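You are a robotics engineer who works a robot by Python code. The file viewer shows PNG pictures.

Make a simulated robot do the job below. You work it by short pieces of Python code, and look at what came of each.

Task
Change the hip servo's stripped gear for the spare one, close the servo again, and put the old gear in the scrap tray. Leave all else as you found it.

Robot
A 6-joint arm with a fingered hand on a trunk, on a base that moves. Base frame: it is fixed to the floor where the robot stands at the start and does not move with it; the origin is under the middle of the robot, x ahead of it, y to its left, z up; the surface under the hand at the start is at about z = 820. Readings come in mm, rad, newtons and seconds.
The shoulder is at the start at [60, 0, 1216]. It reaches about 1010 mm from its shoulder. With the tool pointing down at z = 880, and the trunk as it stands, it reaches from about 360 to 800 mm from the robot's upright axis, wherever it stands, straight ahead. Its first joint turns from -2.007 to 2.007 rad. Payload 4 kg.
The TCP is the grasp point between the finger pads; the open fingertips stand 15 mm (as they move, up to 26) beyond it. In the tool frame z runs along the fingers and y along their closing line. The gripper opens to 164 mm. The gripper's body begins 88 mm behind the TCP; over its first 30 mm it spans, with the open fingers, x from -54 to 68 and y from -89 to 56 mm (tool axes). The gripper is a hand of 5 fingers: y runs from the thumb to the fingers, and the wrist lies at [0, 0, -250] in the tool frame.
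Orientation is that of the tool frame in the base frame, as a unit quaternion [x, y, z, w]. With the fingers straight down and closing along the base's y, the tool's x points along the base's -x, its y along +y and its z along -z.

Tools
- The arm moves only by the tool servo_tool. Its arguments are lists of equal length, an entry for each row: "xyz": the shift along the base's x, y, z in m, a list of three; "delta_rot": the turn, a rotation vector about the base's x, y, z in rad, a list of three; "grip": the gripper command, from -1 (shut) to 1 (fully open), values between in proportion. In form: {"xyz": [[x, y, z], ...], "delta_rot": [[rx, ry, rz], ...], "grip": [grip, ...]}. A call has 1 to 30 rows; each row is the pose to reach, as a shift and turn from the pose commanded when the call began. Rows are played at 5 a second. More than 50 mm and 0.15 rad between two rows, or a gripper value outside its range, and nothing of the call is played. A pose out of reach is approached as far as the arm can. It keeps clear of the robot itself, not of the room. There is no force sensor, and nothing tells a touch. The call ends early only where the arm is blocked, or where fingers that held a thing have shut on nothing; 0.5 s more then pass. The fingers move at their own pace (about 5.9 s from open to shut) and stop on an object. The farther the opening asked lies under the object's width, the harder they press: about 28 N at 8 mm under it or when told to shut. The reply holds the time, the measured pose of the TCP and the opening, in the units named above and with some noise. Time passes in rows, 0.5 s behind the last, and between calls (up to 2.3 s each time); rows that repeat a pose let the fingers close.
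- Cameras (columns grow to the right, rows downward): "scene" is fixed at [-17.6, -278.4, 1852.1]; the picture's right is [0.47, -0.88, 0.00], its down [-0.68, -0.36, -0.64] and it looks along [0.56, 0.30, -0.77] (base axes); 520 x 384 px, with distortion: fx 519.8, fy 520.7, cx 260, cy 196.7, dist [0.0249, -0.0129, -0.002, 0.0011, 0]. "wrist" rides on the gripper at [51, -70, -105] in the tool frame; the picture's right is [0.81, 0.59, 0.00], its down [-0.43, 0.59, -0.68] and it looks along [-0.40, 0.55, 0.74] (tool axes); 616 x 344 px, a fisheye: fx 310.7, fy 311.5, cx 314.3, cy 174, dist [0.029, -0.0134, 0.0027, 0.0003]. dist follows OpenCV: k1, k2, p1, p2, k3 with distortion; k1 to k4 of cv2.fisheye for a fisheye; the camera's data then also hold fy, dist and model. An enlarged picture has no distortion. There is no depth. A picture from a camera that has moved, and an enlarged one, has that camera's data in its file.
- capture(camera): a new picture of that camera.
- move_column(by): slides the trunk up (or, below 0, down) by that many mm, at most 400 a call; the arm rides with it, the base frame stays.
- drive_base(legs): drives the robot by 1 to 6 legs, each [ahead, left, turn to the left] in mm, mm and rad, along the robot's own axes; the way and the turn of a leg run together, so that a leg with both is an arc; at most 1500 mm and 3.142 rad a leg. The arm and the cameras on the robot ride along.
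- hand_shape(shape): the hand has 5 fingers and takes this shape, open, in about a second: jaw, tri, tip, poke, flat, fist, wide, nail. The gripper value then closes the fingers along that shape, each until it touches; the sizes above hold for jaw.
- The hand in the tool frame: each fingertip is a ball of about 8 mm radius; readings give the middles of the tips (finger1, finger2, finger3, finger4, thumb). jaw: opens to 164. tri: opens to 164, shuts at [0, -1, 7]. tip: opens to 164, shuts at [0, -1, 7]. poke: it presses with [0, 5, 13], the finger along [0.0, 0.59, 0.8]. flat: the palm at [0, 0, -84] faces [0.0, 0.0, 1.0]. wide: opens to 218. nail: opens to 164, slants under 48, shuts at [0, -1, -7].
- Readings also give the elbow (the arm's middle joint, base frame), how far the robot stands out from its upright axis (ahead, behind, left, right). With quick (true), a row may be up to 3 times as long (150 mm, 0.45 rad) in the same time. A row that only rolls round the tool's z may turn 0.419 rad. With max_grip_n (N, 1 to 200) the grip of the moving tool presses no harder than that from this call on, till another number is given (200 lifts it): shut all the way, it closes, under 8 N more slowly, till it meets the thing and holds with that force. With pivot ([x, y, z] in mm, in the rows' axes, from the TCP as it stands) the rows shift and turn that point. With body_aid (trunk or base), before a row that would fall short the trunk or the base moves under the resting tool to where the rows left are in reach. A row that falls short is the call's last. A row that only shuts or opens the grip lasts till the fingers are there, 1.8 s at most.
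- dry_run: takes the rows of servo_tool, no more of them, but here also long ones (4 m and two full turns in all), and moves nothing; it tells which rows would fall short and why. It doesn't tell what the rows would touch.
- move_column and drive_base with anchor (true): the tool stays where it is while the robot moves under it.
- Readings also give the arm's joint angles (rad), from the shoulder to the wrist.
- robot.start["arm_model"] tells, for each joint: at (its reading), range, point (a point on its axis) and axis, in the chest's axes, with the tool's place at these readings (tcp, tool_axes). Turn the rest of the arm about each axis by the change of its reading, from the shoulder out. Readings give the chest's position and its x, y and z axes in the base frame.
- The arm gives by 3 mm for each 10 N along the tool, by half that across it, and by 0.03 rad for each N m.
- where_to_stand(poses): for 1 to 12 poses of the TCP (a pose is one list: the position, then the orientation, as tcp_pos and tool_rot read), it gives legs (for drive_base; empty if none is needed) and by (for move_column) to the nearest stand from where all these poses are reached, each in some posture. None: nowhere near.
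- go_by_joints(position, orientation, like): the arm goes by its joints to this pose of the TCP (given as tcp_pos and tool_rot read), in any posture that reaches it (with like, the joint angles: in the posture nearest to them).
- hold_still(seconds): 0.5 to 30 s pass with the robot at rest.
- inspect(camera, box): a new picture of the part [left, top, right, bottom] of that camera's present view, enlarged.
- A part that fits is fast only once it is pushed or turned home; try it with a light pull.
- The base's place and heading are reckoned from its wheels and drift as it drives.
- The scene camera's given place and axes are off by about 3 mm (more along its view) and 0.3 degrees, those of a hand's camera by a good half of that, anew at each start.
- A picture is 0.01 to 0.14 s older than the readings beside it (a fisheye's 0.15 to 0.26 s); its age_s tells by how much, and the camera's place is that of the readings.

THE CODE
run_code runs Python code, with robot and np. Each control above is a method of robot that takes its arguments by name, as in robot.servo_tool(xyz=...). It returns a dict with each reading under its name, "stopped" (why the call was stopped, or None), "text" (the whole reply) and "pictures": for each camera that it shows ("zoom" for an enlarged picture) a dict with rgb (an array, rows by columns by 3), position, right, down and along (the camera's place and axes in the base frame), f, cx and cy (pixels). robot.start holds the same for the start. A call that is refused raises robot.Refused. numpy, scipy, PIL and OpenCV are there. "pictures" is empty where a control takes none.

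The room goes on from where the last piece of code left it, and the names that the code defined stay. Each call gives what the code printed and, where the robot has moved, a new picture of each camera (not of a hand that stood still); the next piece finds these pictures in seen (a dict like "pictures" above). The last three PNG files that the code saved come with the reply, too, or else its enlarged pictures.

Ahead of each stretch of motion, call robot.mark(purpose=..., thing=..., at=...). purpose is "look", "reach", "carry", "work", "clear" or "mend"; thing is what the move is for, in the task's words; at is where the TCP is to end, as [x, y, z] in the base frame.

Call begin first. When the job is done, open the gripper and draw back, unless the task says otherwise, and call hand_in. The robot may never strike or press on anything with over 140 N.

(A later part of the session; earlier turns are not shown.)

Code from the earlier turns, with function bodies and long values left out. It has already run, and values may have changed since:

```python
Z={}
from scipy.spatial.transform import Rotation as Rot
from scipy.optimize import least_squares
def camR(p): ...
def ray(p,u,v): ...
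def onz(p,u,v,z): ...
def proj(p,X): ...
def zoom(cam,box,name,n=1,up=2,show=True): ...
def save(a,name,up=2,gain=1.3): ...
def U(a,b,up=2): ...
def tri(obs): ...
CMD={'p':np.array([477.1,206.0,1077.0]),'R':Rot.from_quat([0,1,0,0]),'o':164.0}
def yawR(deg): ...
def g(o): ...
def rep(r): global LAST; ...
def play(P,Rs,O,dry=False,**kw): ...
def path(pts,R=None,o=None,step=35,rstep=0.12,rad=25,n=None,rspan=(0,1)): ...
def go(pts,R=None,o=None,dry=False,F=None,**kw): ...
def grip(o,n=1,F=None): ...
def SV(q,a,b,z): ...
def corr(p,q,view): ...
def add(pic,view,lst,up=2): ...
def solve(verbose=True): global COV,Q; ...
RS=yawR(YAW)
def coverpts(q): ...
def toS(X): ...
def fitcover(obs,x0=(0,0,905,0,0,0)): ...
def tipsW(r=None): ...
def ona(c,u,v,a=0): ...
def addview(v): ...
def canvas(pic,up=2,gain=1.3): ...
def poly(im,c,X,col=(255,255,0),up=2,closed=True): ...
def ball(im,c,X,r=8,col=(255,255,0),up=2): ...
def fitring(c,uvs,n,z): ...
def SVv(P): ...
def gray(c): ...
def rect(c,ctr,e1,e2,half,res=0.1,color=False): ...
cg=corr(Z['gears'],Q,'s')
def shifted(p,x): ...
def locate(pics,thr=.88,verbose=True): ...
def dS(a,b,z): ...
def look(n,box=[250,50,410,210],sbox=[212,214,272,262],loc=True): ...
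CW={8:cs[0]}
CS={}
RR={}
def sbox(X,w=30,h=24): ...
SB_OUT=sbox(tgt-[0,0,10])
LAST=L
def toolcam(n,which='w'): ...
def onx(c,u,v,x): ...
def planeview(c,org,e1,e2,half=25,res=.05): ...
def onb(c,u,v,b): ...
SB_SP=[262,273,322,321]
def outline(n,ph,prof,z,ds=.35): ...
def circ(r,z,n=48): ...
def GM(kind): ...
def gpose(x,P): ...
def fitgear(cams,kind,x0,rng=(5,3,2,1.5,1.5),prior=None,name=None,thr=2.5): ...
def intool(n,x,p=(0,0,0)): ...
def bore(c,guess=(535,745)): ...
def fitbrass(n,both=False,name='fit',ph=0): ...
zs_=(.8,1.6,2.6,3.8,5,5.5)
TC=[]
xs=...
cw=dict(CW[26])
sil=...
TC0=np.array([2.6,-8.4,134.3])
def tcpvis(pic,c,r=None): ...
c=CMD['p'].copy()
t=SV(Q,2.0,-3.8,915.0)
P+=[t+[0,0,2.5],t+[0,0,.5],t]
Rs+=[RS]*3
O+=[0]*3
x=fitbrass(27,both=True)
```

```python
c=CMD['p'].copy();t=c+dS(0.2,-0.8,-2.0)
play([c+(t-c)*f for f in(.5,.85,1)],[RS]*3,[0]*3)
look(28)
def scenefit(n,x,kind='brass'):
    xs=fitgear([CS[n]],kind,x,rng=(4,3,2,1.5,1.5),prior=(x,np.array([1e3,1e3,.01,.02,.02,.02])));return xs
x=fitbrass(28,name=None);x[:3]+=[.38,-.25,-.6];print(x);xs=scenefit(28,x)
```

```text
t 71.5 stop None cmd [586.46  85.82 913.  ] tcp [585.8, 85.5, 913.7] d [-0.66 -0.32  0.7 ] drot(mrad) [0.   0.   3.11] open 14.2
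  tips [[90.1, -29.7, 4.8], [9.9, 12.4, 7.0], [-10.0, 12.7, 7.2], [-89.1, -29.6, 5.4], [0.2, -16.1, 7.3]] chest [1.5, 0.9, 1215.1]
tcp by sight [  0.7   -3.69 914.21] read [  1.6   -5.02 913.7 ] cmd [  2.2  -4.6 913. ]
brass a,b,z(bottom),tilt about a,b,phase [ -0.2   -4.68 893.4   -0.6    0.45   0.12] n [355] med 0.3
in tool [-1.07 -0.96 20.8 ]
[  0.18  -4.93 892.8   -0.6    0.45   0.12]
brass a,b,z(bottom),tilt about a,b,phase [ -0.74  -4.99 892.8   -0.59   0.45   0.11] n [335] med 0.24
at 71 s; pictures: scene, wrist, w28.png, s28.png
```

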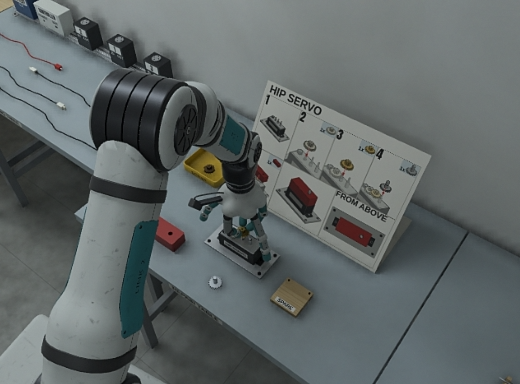

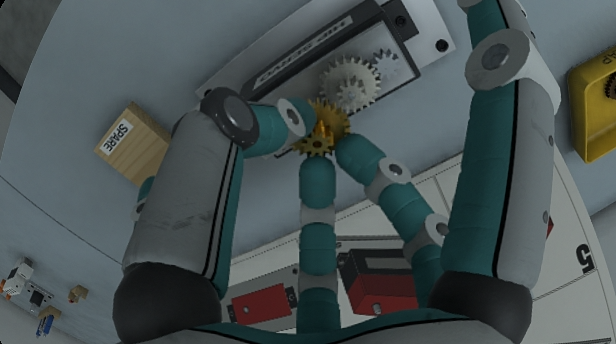

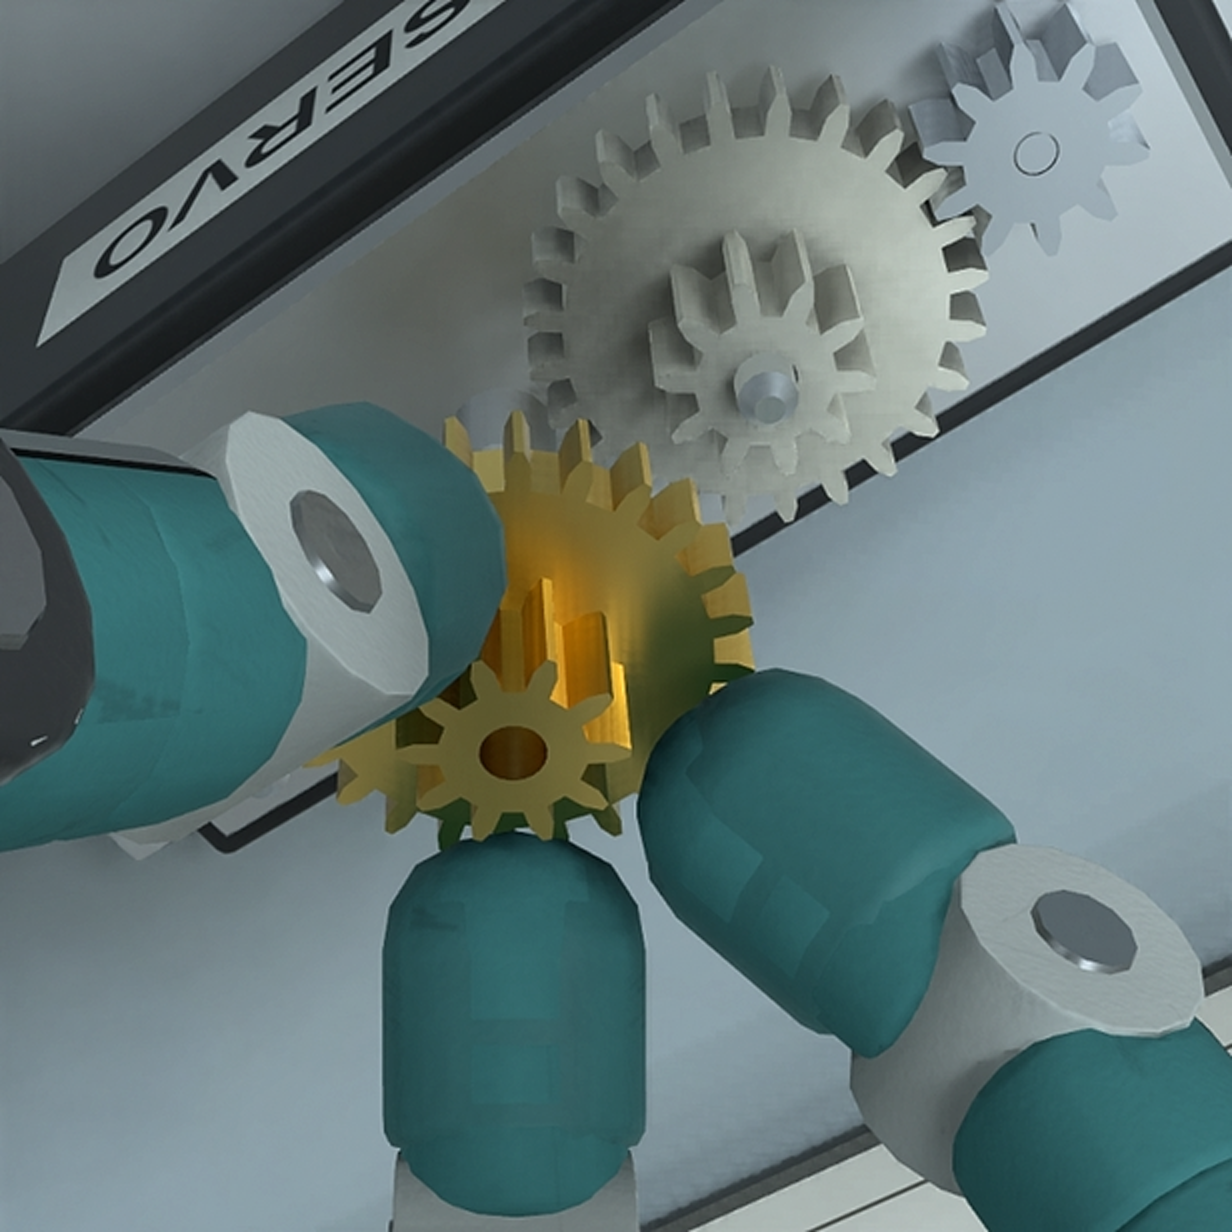

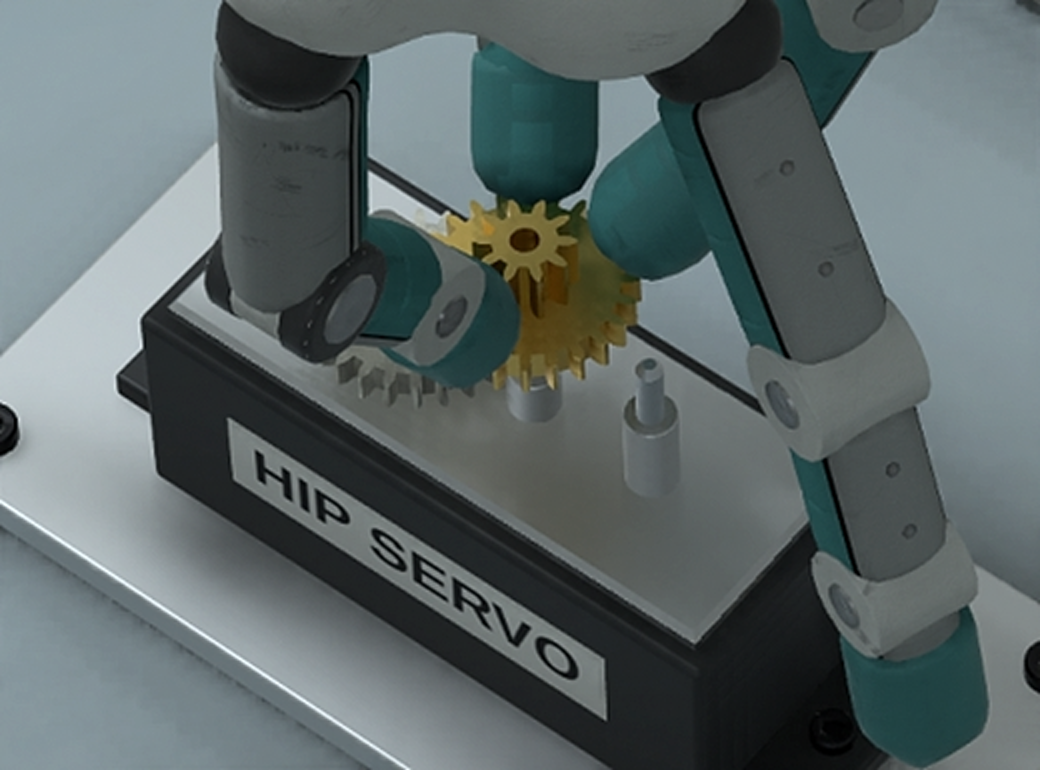

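```python
c=CMD['p'].copy();t=c+dS(0.1,0,-4.5)
play([c+(t-c)*f for f in(.3,.6,.9,1)],[RS]*4,[0]*4)
look(29)
x=fitbrass(29,name=None);x[:3]+=[.38,-.25,-.6];print(x);xs=scenefit(29,x)
```

```text
t 72.4 stop None cmd [586.56  85.8  908.5 ] tcp [585.9, 86.2, 910.8] d [-0.66  0.4   2.3 ] drot(mrad) [0.   0.   3.11] open 14.2
  tips [[90.1, -29.7, 4.8], [9.9, 12.4, 7.0], [-10.0, 12.7, 7.2], [-89.1, -29.6, 5.4], [0.2, -16.1, 7.3]] chest [1.4, 0.9, 1215.1]
tcp by sight [  0.59  -3.7  910.54] read [  1.59  -4.31 910.8 ] cmd [  2.3  -4.6 908.5]
brass a,b,z(bottom),tilt about a,b,phase [ -0.29  -4.74 889.69  -0.64   0.44   0.14] n [350] med 0.26
in tool [-1.06 -0.9  20.85]
[  0.09  -4.99 889.09  -0.64   0.44   0.14]
brass a,b,z(bottom),tilt about a,b,phase [ -0.08  -5.2  889.09  -0.63   0.44   0.14] n [341] med 0.25
at 72 s; pictures: scene, wrist, w29.png, s29.png
```

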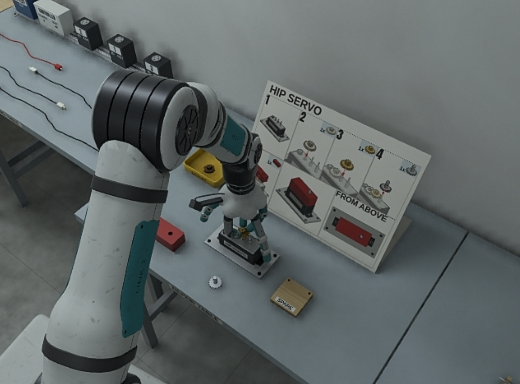

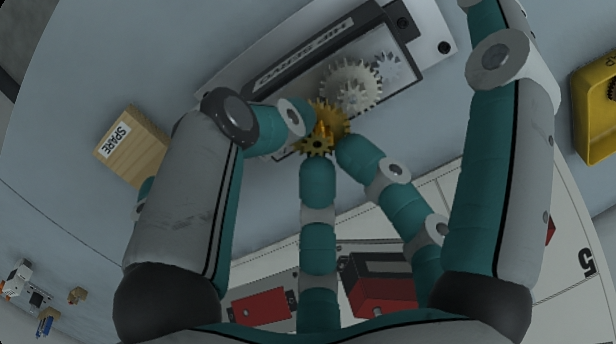

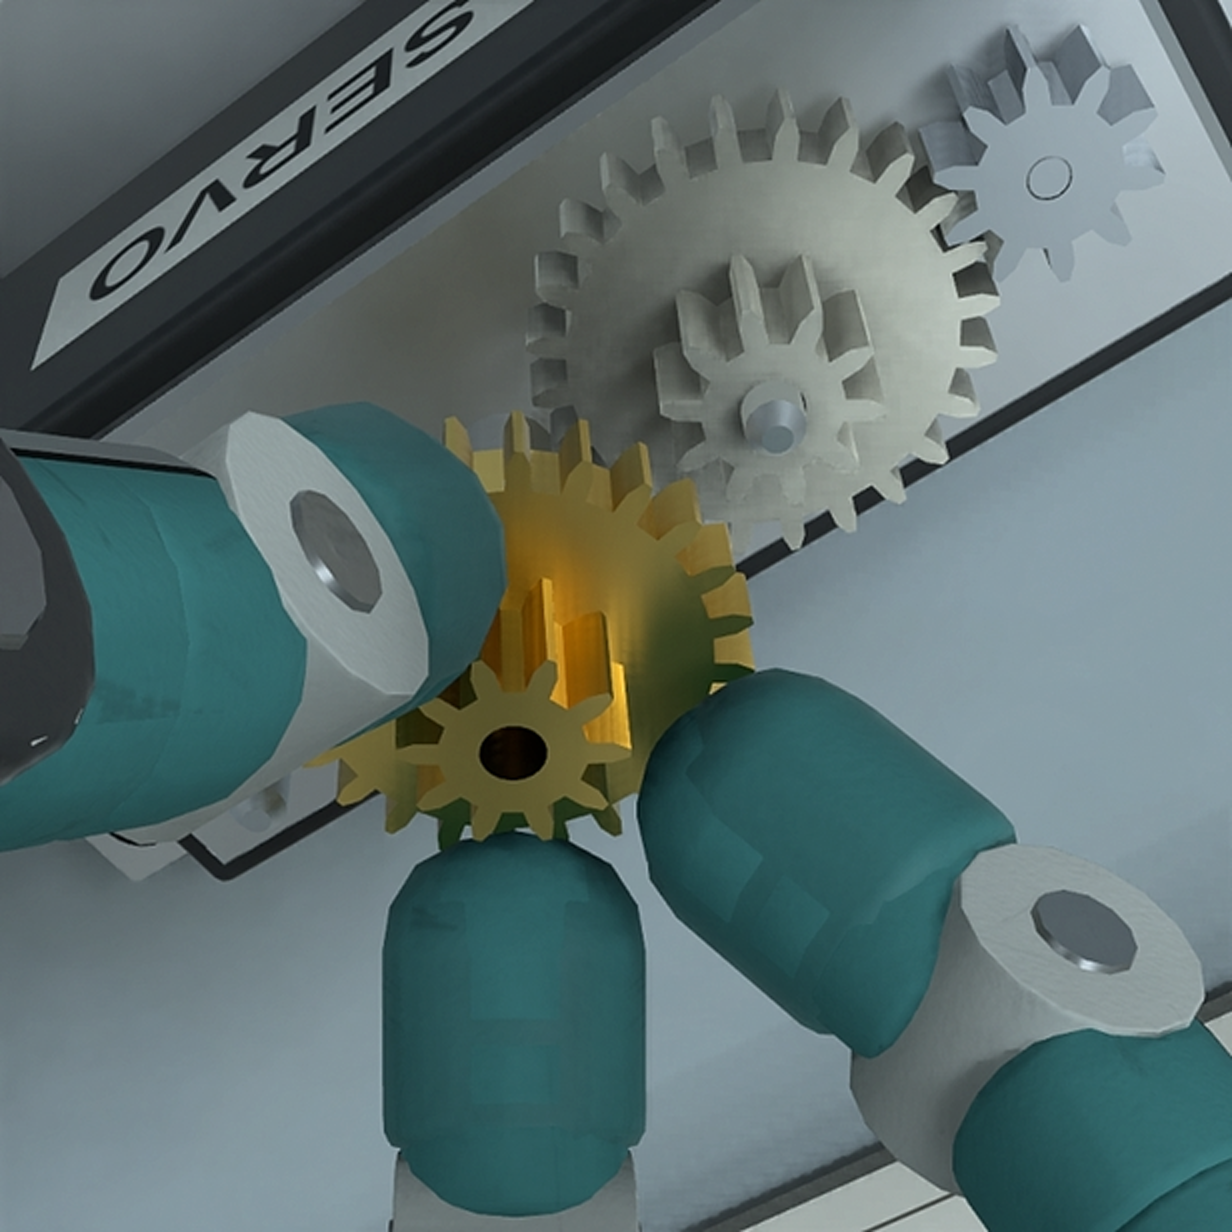

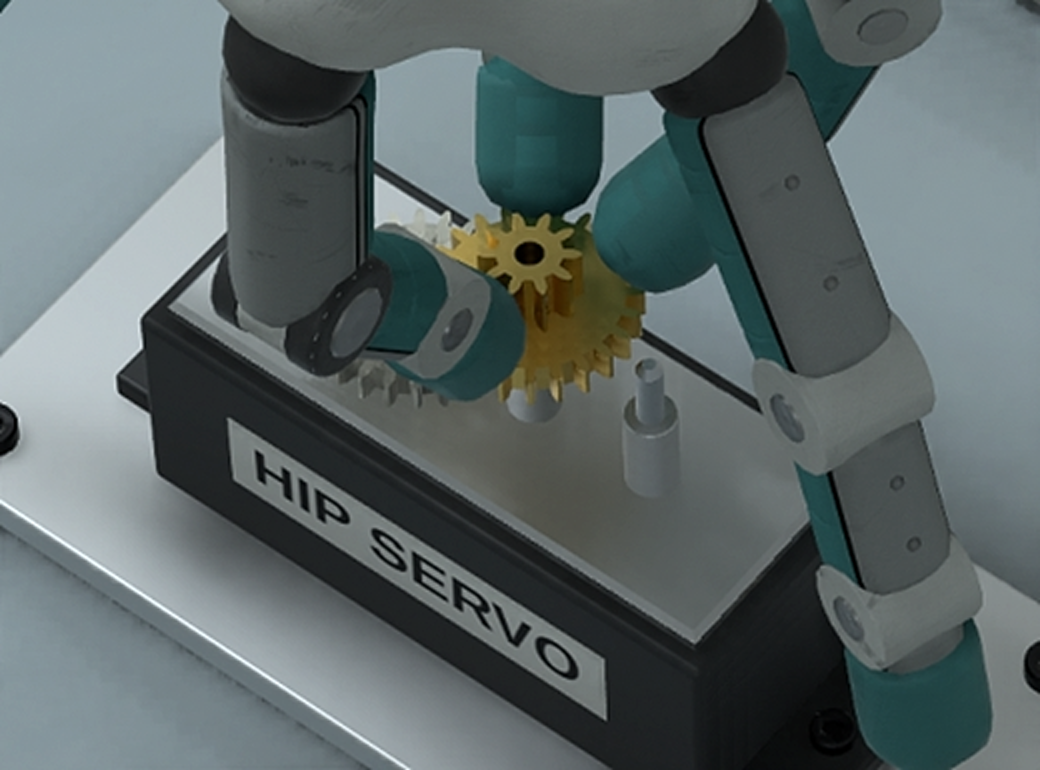

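```python
c=CMD['p'].copy()
zs_=(2,4,6,8,10,11.7,12.8,13.3)
play([c-[0,0,z] for z in zs_],[RS]*len(zs_),[0]*len(zs_))
look(30)
x0=x-[0,0,13.3-.6,0,0,0];x0[:2]+=[-.38,.25]
x=fitgear([CW[30]],'brass',x0);print(intool(30,x));x[:3]+=[.38,-.25,-.6];print(x);xs=scenefit(30,x)
```

```text
t 74.0 stop None cmd [586.56  85.8  895.2 ] tcp [584.4, 86.7, 897.8] d [-2.16  0.9   2.6 ] drot(mrad) [0.   0.   3.11] open 14.2
  tips [[90.1, -29.7, 4.8], [9.9, 12.4, 7.0], [-10.0, 12.7, 7.2], [-89.1, -29.6, 5.4], [0.2, -16.1, 7.3]] chest [1.3, 0.8, 1215.1]
tcp by sight [  0.22  -3.39 897.64] read [  0.03  -4.06 897.8 ] cmd [  2.3  -4.6 895.2]
brass a,b,z(bottom),tilt about a,b,phase [ -0.67  -4.52 876.95  -0.32   0.68  -0.41] n [334] med 0.27
[-1.17 -0.92 20.68]
[ -0.29  -4.77 876.35  -0.32   0.68  -0.41]
brass a,b,z(bottom),tilt about a,b,phase [ -0.36  -4.94 876.35  -0.3    0.68  -0.42] n [352] med 0.25
at 74 s; pictures: scene, wrist, w30.png, s30.png
```

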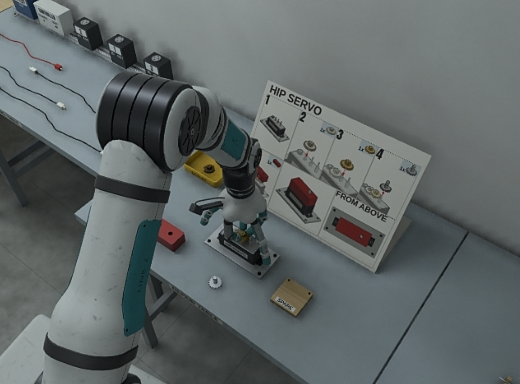

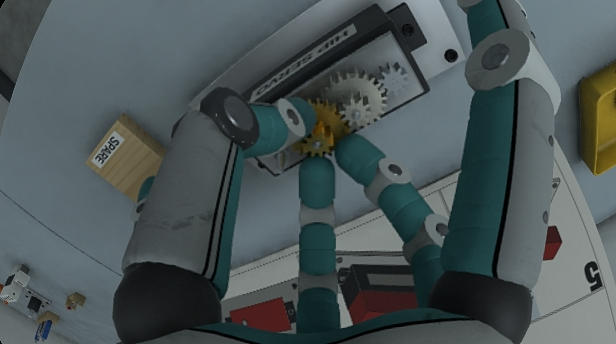

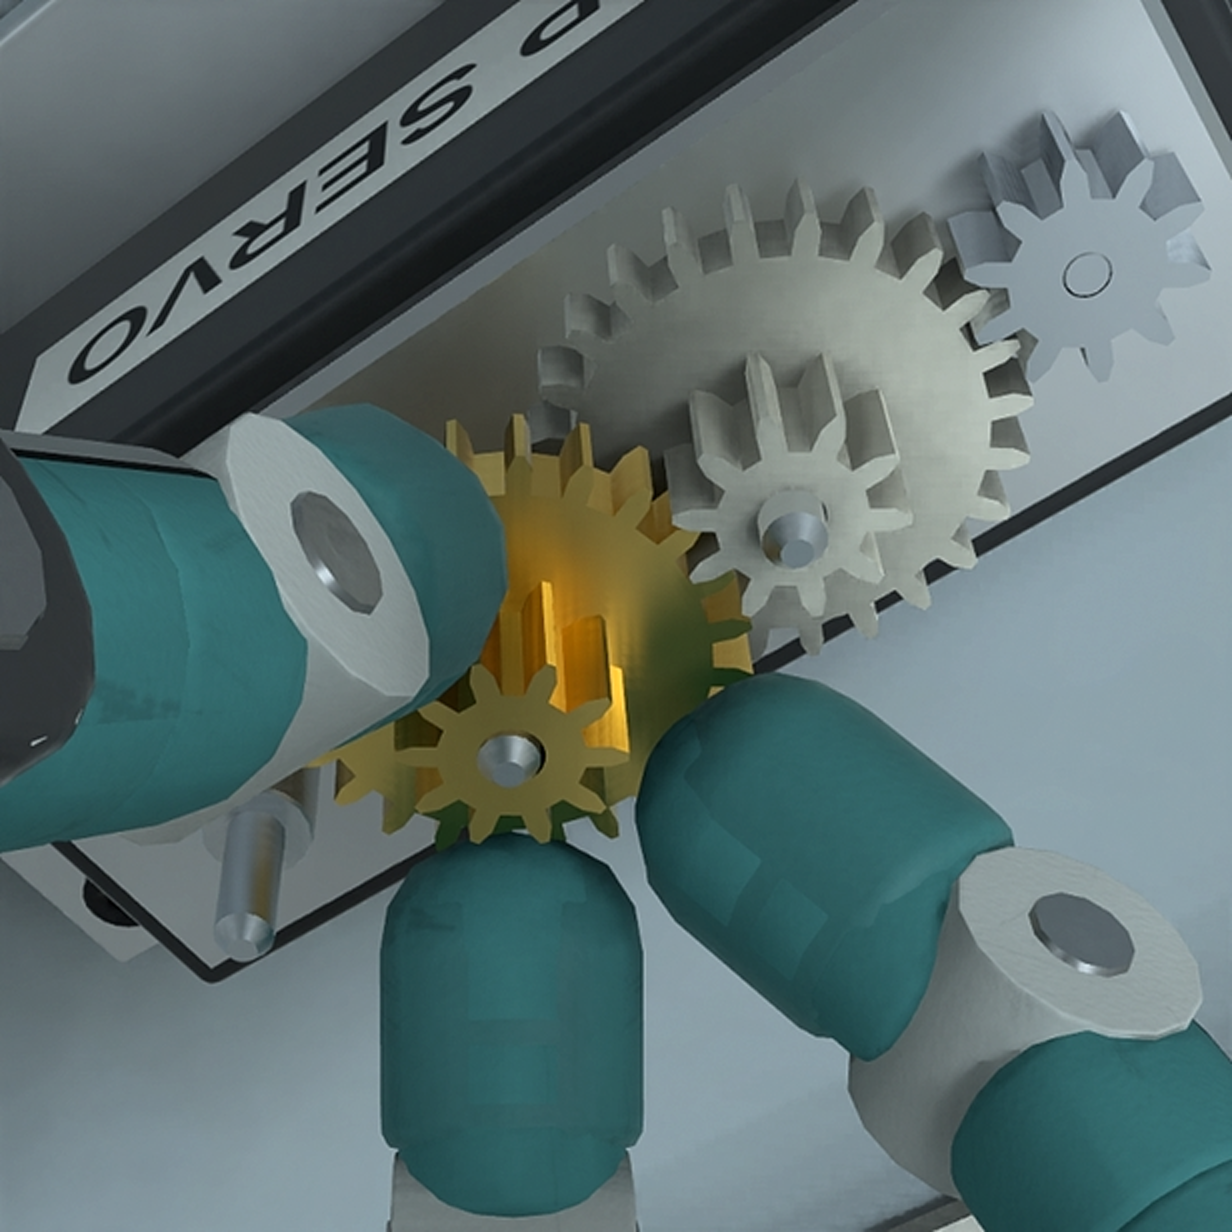

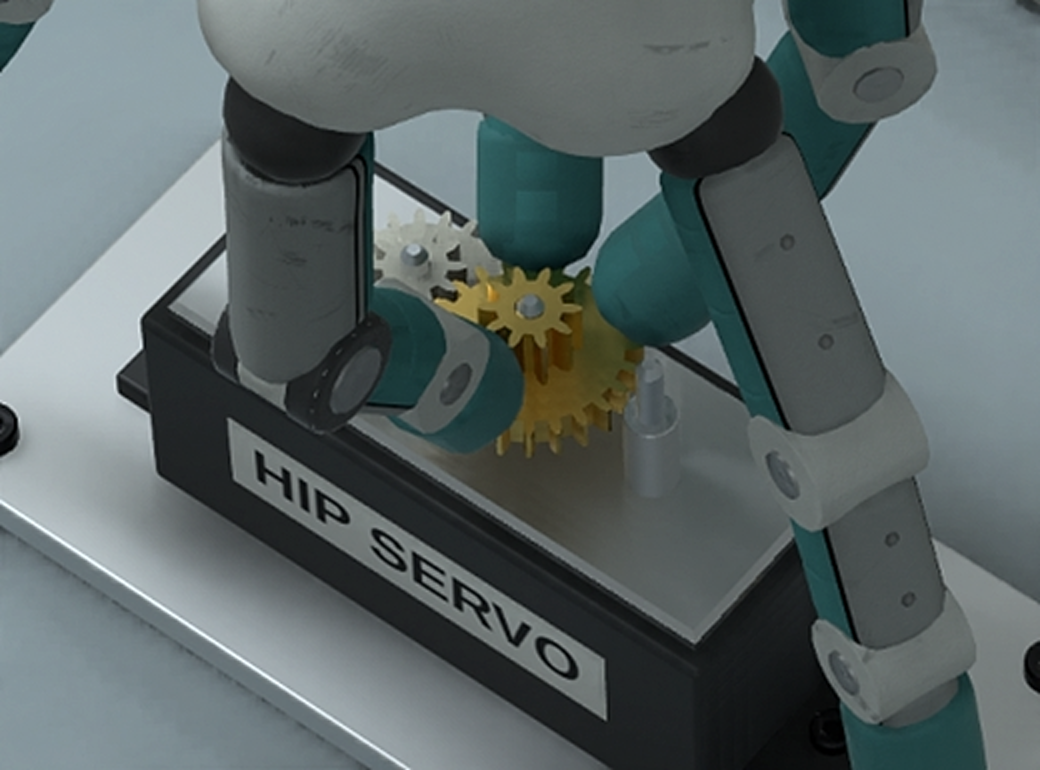

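```python
x=fitgear([corr(Z['w7'],Q,'v7'),cg],'out',[0,Q['bs'],881.8,0,0,0],name='fit0')
x=fitgear([corr(Z['w7'],Q,'v7')],'out',x)
p=zoom('scene',SB_OUT,'out_t',n=4);co=corr(p,Q,'s')
XO=scenefit_=None
best=None
XO=fitgear([co],'out',[-108.6,-10,819.8,0,0,0],rng=(6,5,4,3,2,1.5,1.5),prior=(np.array([0,0,819.8,0,0,0]),np.array([1e3,1e3,.01,.02,.02,20])),name='fit')
```

```text
out a,b,z(bottom),tilt about a,b,phase [  0.12 -26.41 882.51   0.06  -0.44   0.05] n [228, 390] med 0.25
out a,b,z(bottom),tilt about a,b,phase [ -0.05 -26.34 882.94  -0.39  -0.5    0.07] n [227] med 0.24
out a,b,z(bottom),tilt about a,b,phase [-108.37  -10.42  819.8    -0.     -3.21   -2.57] n [199] med 0.43
at 74 s; pictures: fit0.png, out_t.png, fit.png
```

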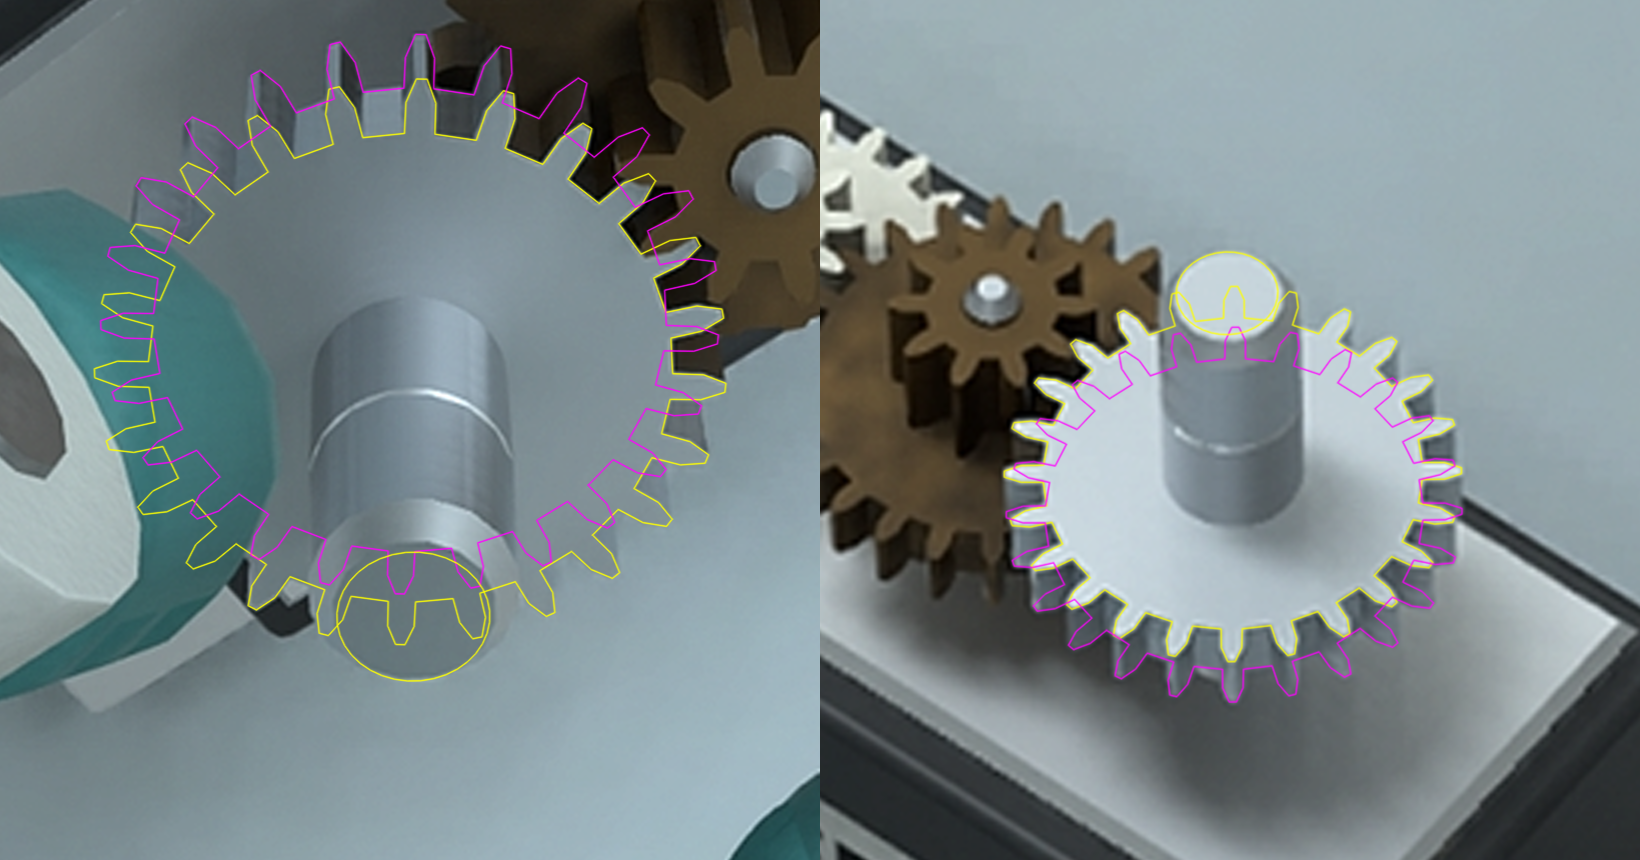

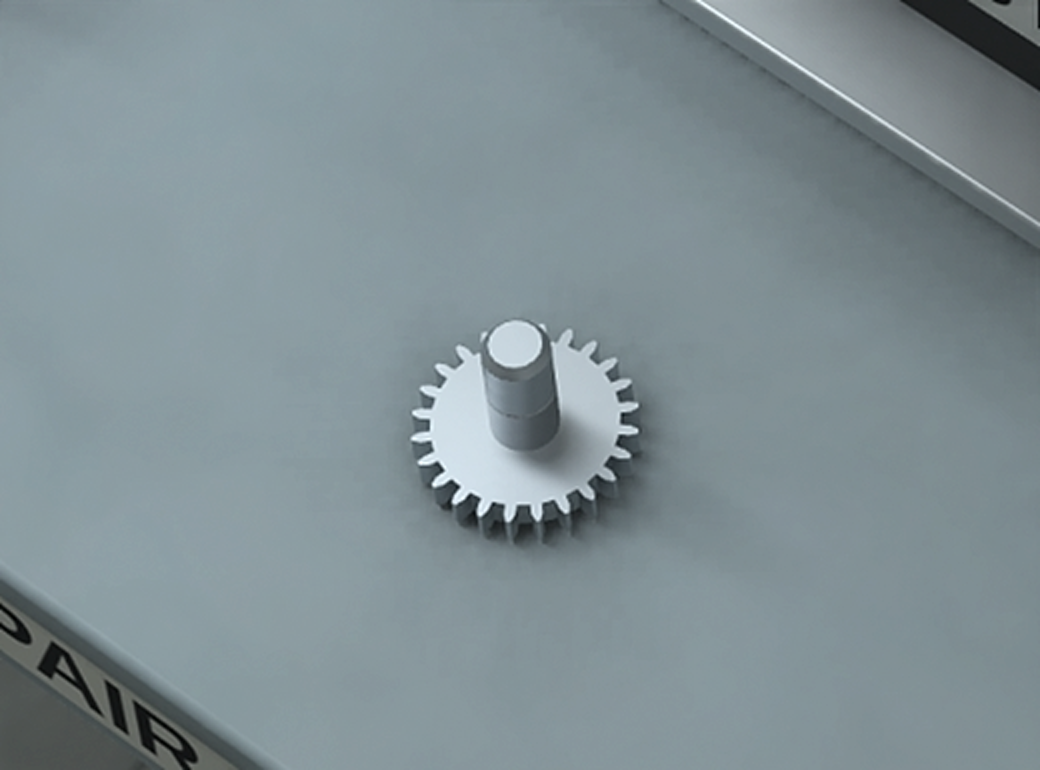

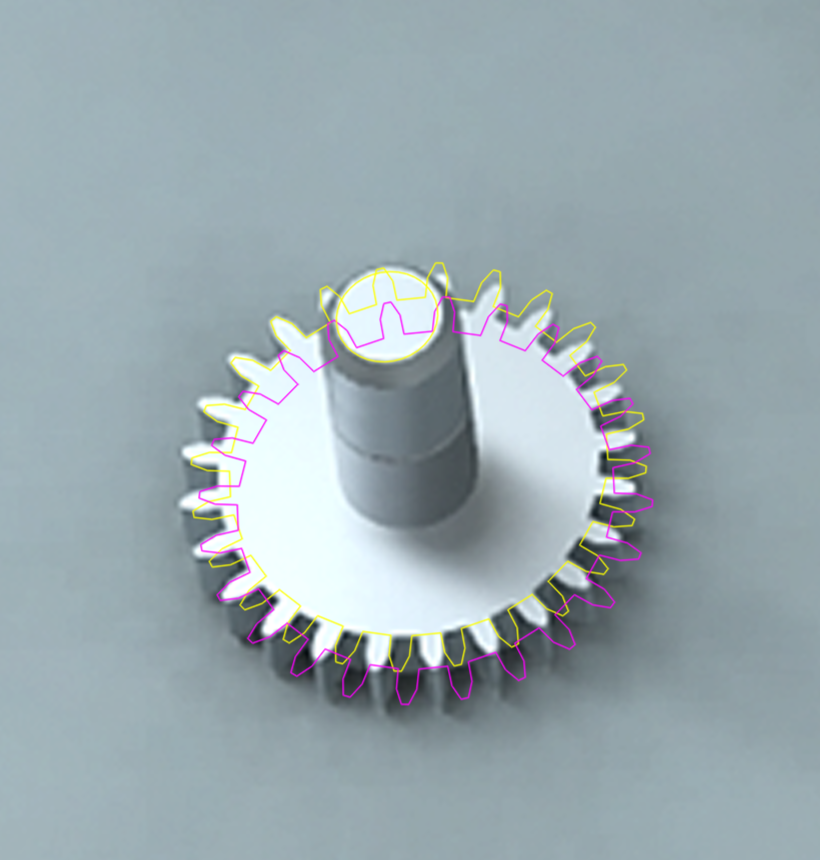

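```python
HOUT=26.1;RTOP=3.45
x0=np.r_[toS(onz(co,*U(516,343),819.8+HOUT))-[0,0,HOUT],0,0,0]
XO=fitgear([co],'out',x0,rng=(3,3,2,1.5,1.5),prior=(x0,np.array([1e3,1e3,.01,.2,.2,20])))
robot.mark(purpose='work',thing="the spare gear",at=(np.array(LAST['tcp_pos'])-[0,0,1]).tolist())
c=CMD['p']-[0,0,1.5]
play([c],[RS],[0])
robot.mark(purpose='clear',thing="the spare gear",at=(c+[-2,0,40]).round(1).tolist())
grip(24)
OFF=dS(-1.7,0.6,1.2)
tgt=SV(Q,XO[0]+0.8,XO[1]-0.2,843.5);t=tgt-OFF
robot.mark(purpose='reach',thing="the output gear",at=tgt.round(1).tolist())
P,Rs,O=path([[c[0],c[1],938],[t[0],t[1],938],t+[0,0,7]],rad=30,step=32)
P+= [t+[0,0,3],t+[0,0,.6],t];Rs+=[RS]*3;O+=[20]*3
print(np.array([toS(p) for p in P]))
play(P,Rs,O)
look(31,sbox=SB_OUT,loc=False)
p=zoom('scene',[212,214,272,262],'gears4',n=4);c4=corr(p,Q,'s')
x0=np.array([0,Q['b2'],876,0,0,0]);XB=fitgear([c4],'brass',x0,rng=(3,3,2,1.5,1.5),prior=(x0,np.array([.01,1e3,1e3,2,2,20])))
fitgear([corr(Z['gears2'],Q,'s')],'brass',x0,rng=(3,3,2,1.5,1.5),prior=(x0,np.array([.01,1e3,1e3,2,2,20])));
```

```text
out a,b,z(bottom),tilt about a,b,phase [-109.32  -10.08  819.8     0.67   -0.78    0.46] n [191] med 0.26
t 74.3 stop None cmd [586.56  85.8  893.7 ] tcp [584.6, 86.8, 897.7] d [-1.96  1.    4.  ] drot(mrad) [-0.22 -2.82  3.11] open 14.2
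  tips [[90.1, -29.7, 4.8], [8.9, 12.4, 7.3], [-10.0, 12.7, 7.2], [-89.1, -29.6, 5.4], [0.2, -16.1, 7.3]] chest [1.1, 0.8, 1215.1]
t 75.4 stop None cmd [586.56  85.8  893.7 ] tcp [584.8, 86.9, 894.2] d [-1.76  1.1   0.5 ] drot(mrad) [0.   0.   3.11] open 25.8
  tips [[112.2, -37.2, -11.1], [13.1, 17.6, 6.8], [-11.9, 16.0, 7.2], [-109.7, -36.0, -7.9], [-0.1, -21.2, 7.4]] chest [1.5, 0.9, 1215.0]
[[   2.3    -4.6   902.29]
 [   0.13   -4.72  927.41]
 [ -26.65   -6.27  938.  ]
 [ -57.51   -8.04  938.  ]
 [ -88.25   -9.81  936.57]
 [-106.42  -10.86  914.2 ]
 [-106.82  -10.88  883.31]
 [-106.82  -10.88  857.89]
 [-106.82  -10.88  849.3 ]
 [-106.82  -10.88  845.3 ]
 [-106.82  -10.88  842.9 ]
 [-106.82  -10.88  842.3 ]]
t 78.3 stop None cmd [477.82  96.94 842.3 ] tcp [475.7, 96.5, 843.5] d [-2.12 -0.44  1.2 ] drot(mrad) [0.   0.   3.11] open 20.5
  tips [[111.1, -36.2, -10.2], [10.0, 13.6, 5.6], [-9.6, 13.3, 6.1], [-109.7, -36.0, -7.9], [0.2, -14.6, 5.1]] chest [1.1, 0.9, 1215.1]
brass a,b,z(bottom),tilt about a,b,phase [ -0.    -4.78 875.94   0.21  -0.42  -0.2 ] n [495] med 0.25
brass a,b,z(bottom),tilt about a,b,phase [ -0.    -4.94 876.16   0.19  -0.34   0.45] n [445] med 0.25
at 78 s; pictures: scene, wrist, w31.png, s31.png, gears4.png
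```

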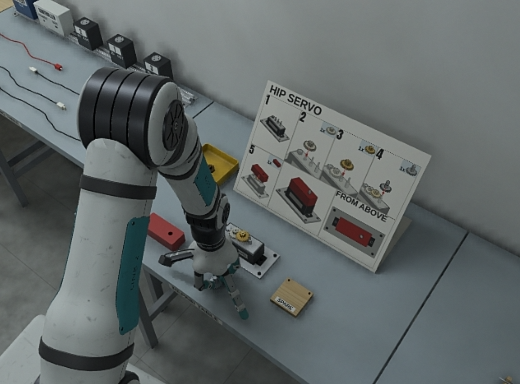

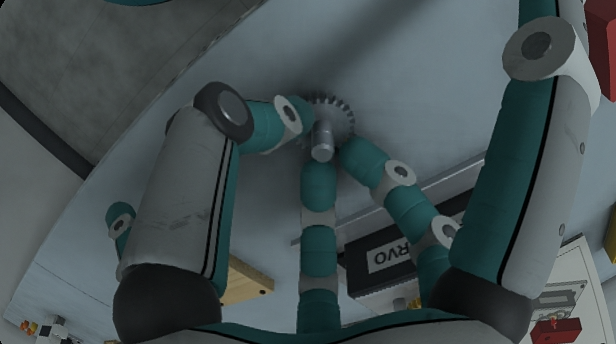

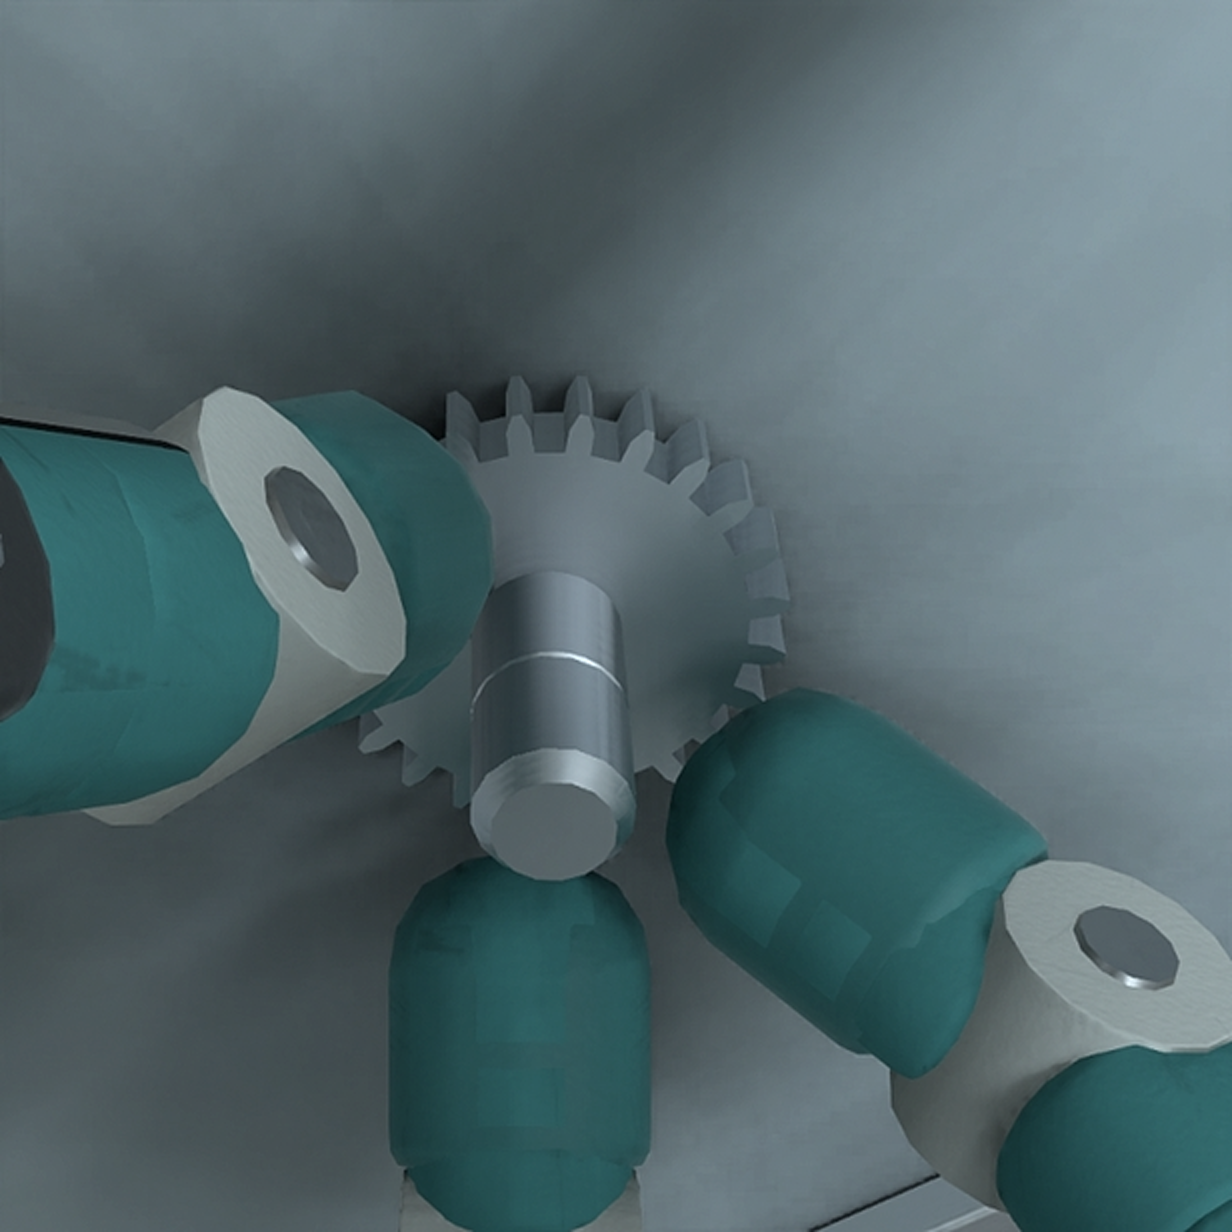

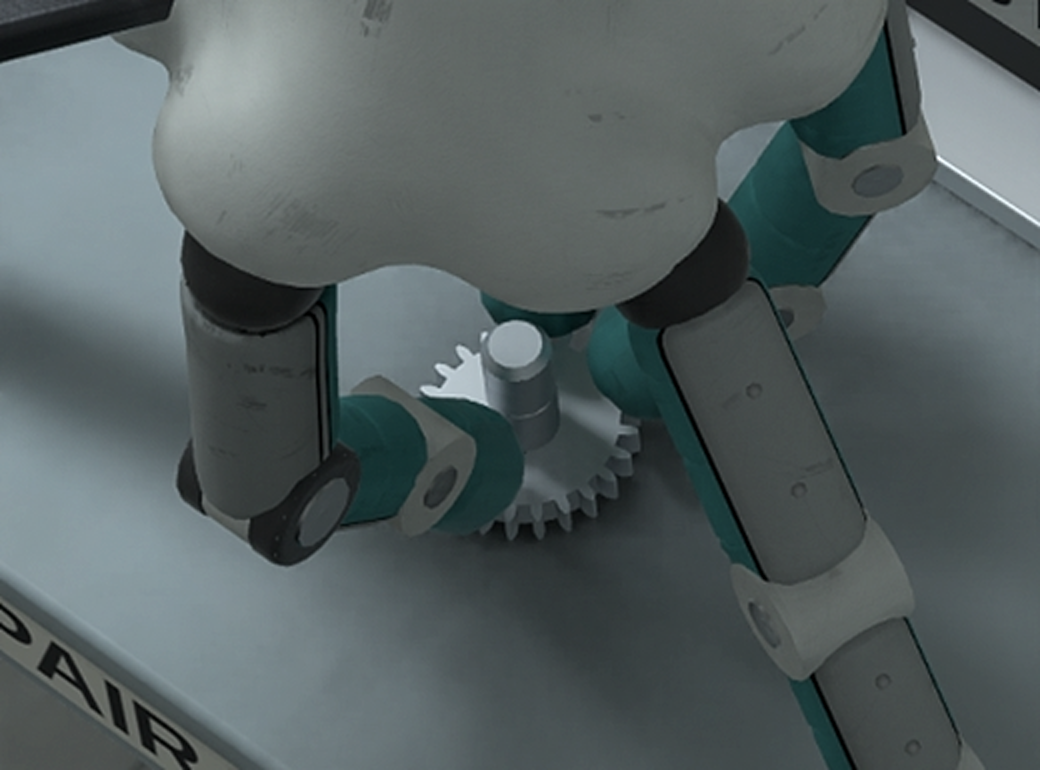

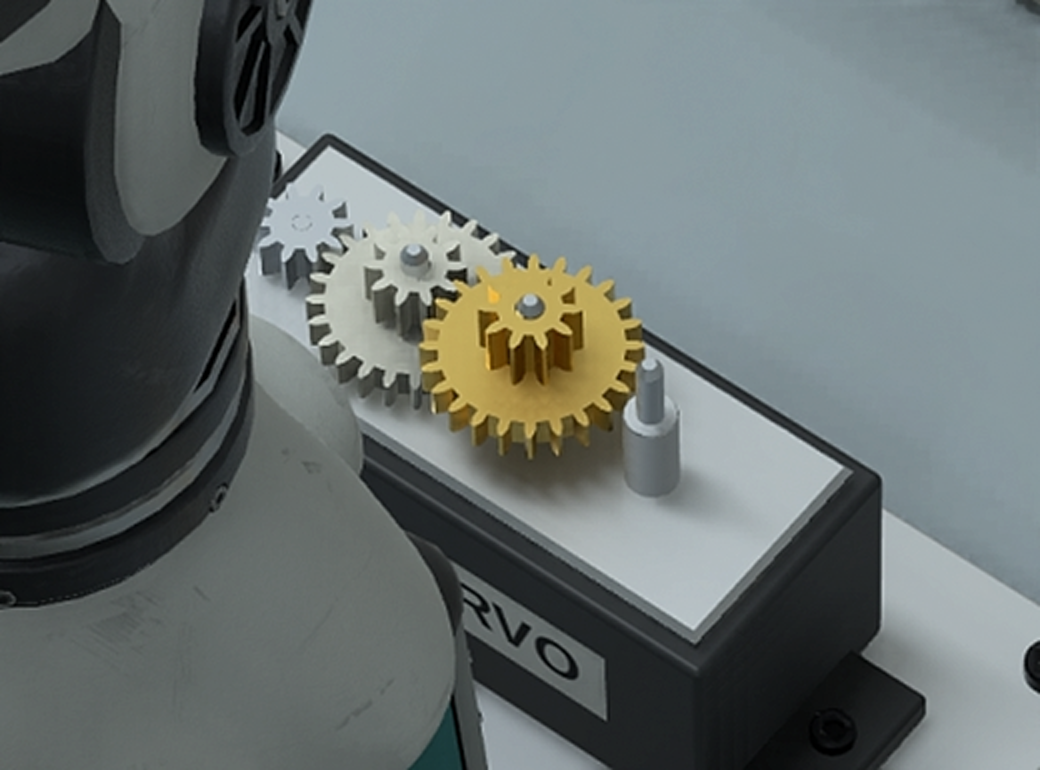

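```python
def fitout(n,uv,name=None,ph=0,tilt=(0,0)):
    zt_=tcpvis(f'w{n}',CW[n],RR[n])[0][2]+2.3
    best=None
    x0=np.r_[0,0,0,tilt,ph].astype(float);x0[:3]=toS(onz(CW[n],*U(*uv),zt_))-gpose(x0,[0,0,HOUT])
    x=fitgear([CW[n]],'out',x0,rng=(5,4,3,2,2,1.5,1.5),name=name,thr=1.8);print('in tool',intool(n,x),'top',intool(n,x,(0,0,HOUT)));return x
x9=fitout(9,(524,847));x=fitout(31,(553,830))
d=intool(31,x,(0,0,17))-intool(9,x9,(0,0,17));print(d)
if np.linalg.norm(d)<3.5:
    t=CMD['p']+dS(d[1]*.7,d[0]*.7,0)
    play([t],[RS],[20]);grip(0,n=2,F=8)
    look(32,sbox=SB_OUT,loc=False)
```

```text
out a,b,z(bottom),tilt about a,b,phase [  0.9  -26.95 880.59  -0.44  -1.05  -2.08] n [132] med 0.31
in tool [-1.03  0.89 25.38] top [-0.9   0.46 -0.72]
out a,b,z(bottom),tilt about a,b,phase [-110.73   -9.77  819.87   -0.37    0.45    0.28] n [97] med 0.27
in tool [ 1.57 -0.31 23.59] top [ 1.74 -0.11 -2.5 ]
[ 2.63 -0.79 -1.79]
t 79.0 stop None cmd [477.57  98.84 842.3 ] tcp [477.1, 98.0, 843.2] d [-0.47 -0.84  0.9 ] drot(mrad) [0.   0.   3.11] open 20.3
  tips [[112.9, -35.6, -11.0], [10.2, 14.9, 6.6], [-10.6, 14.8, 6.2], [-111.7, -35.5, -10.3], [0.0, -18.0, 6.0]] chest [1.1, 1.0, 1215.1]
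t 80.6 stop None cmd [477.57  98.84 842.3 ] tcp [477.1, 97.9, 843.0] d [-0.47 -0.94  0.7 ] drot(mrad) [0.   0.   3.11] open 7.0
  tips [[100.9, -33.4, -0.1], [7.0, 8.8, 5.7], [-6.6, 7.7, 6.2], [-96.7, -32.0, 1.6], [-0.4, -11.3, 5.8]] chest [1.1, 1.0, 1215.0]
at 81 s; pictures: scene, wrist, w32.png, s32.png
```

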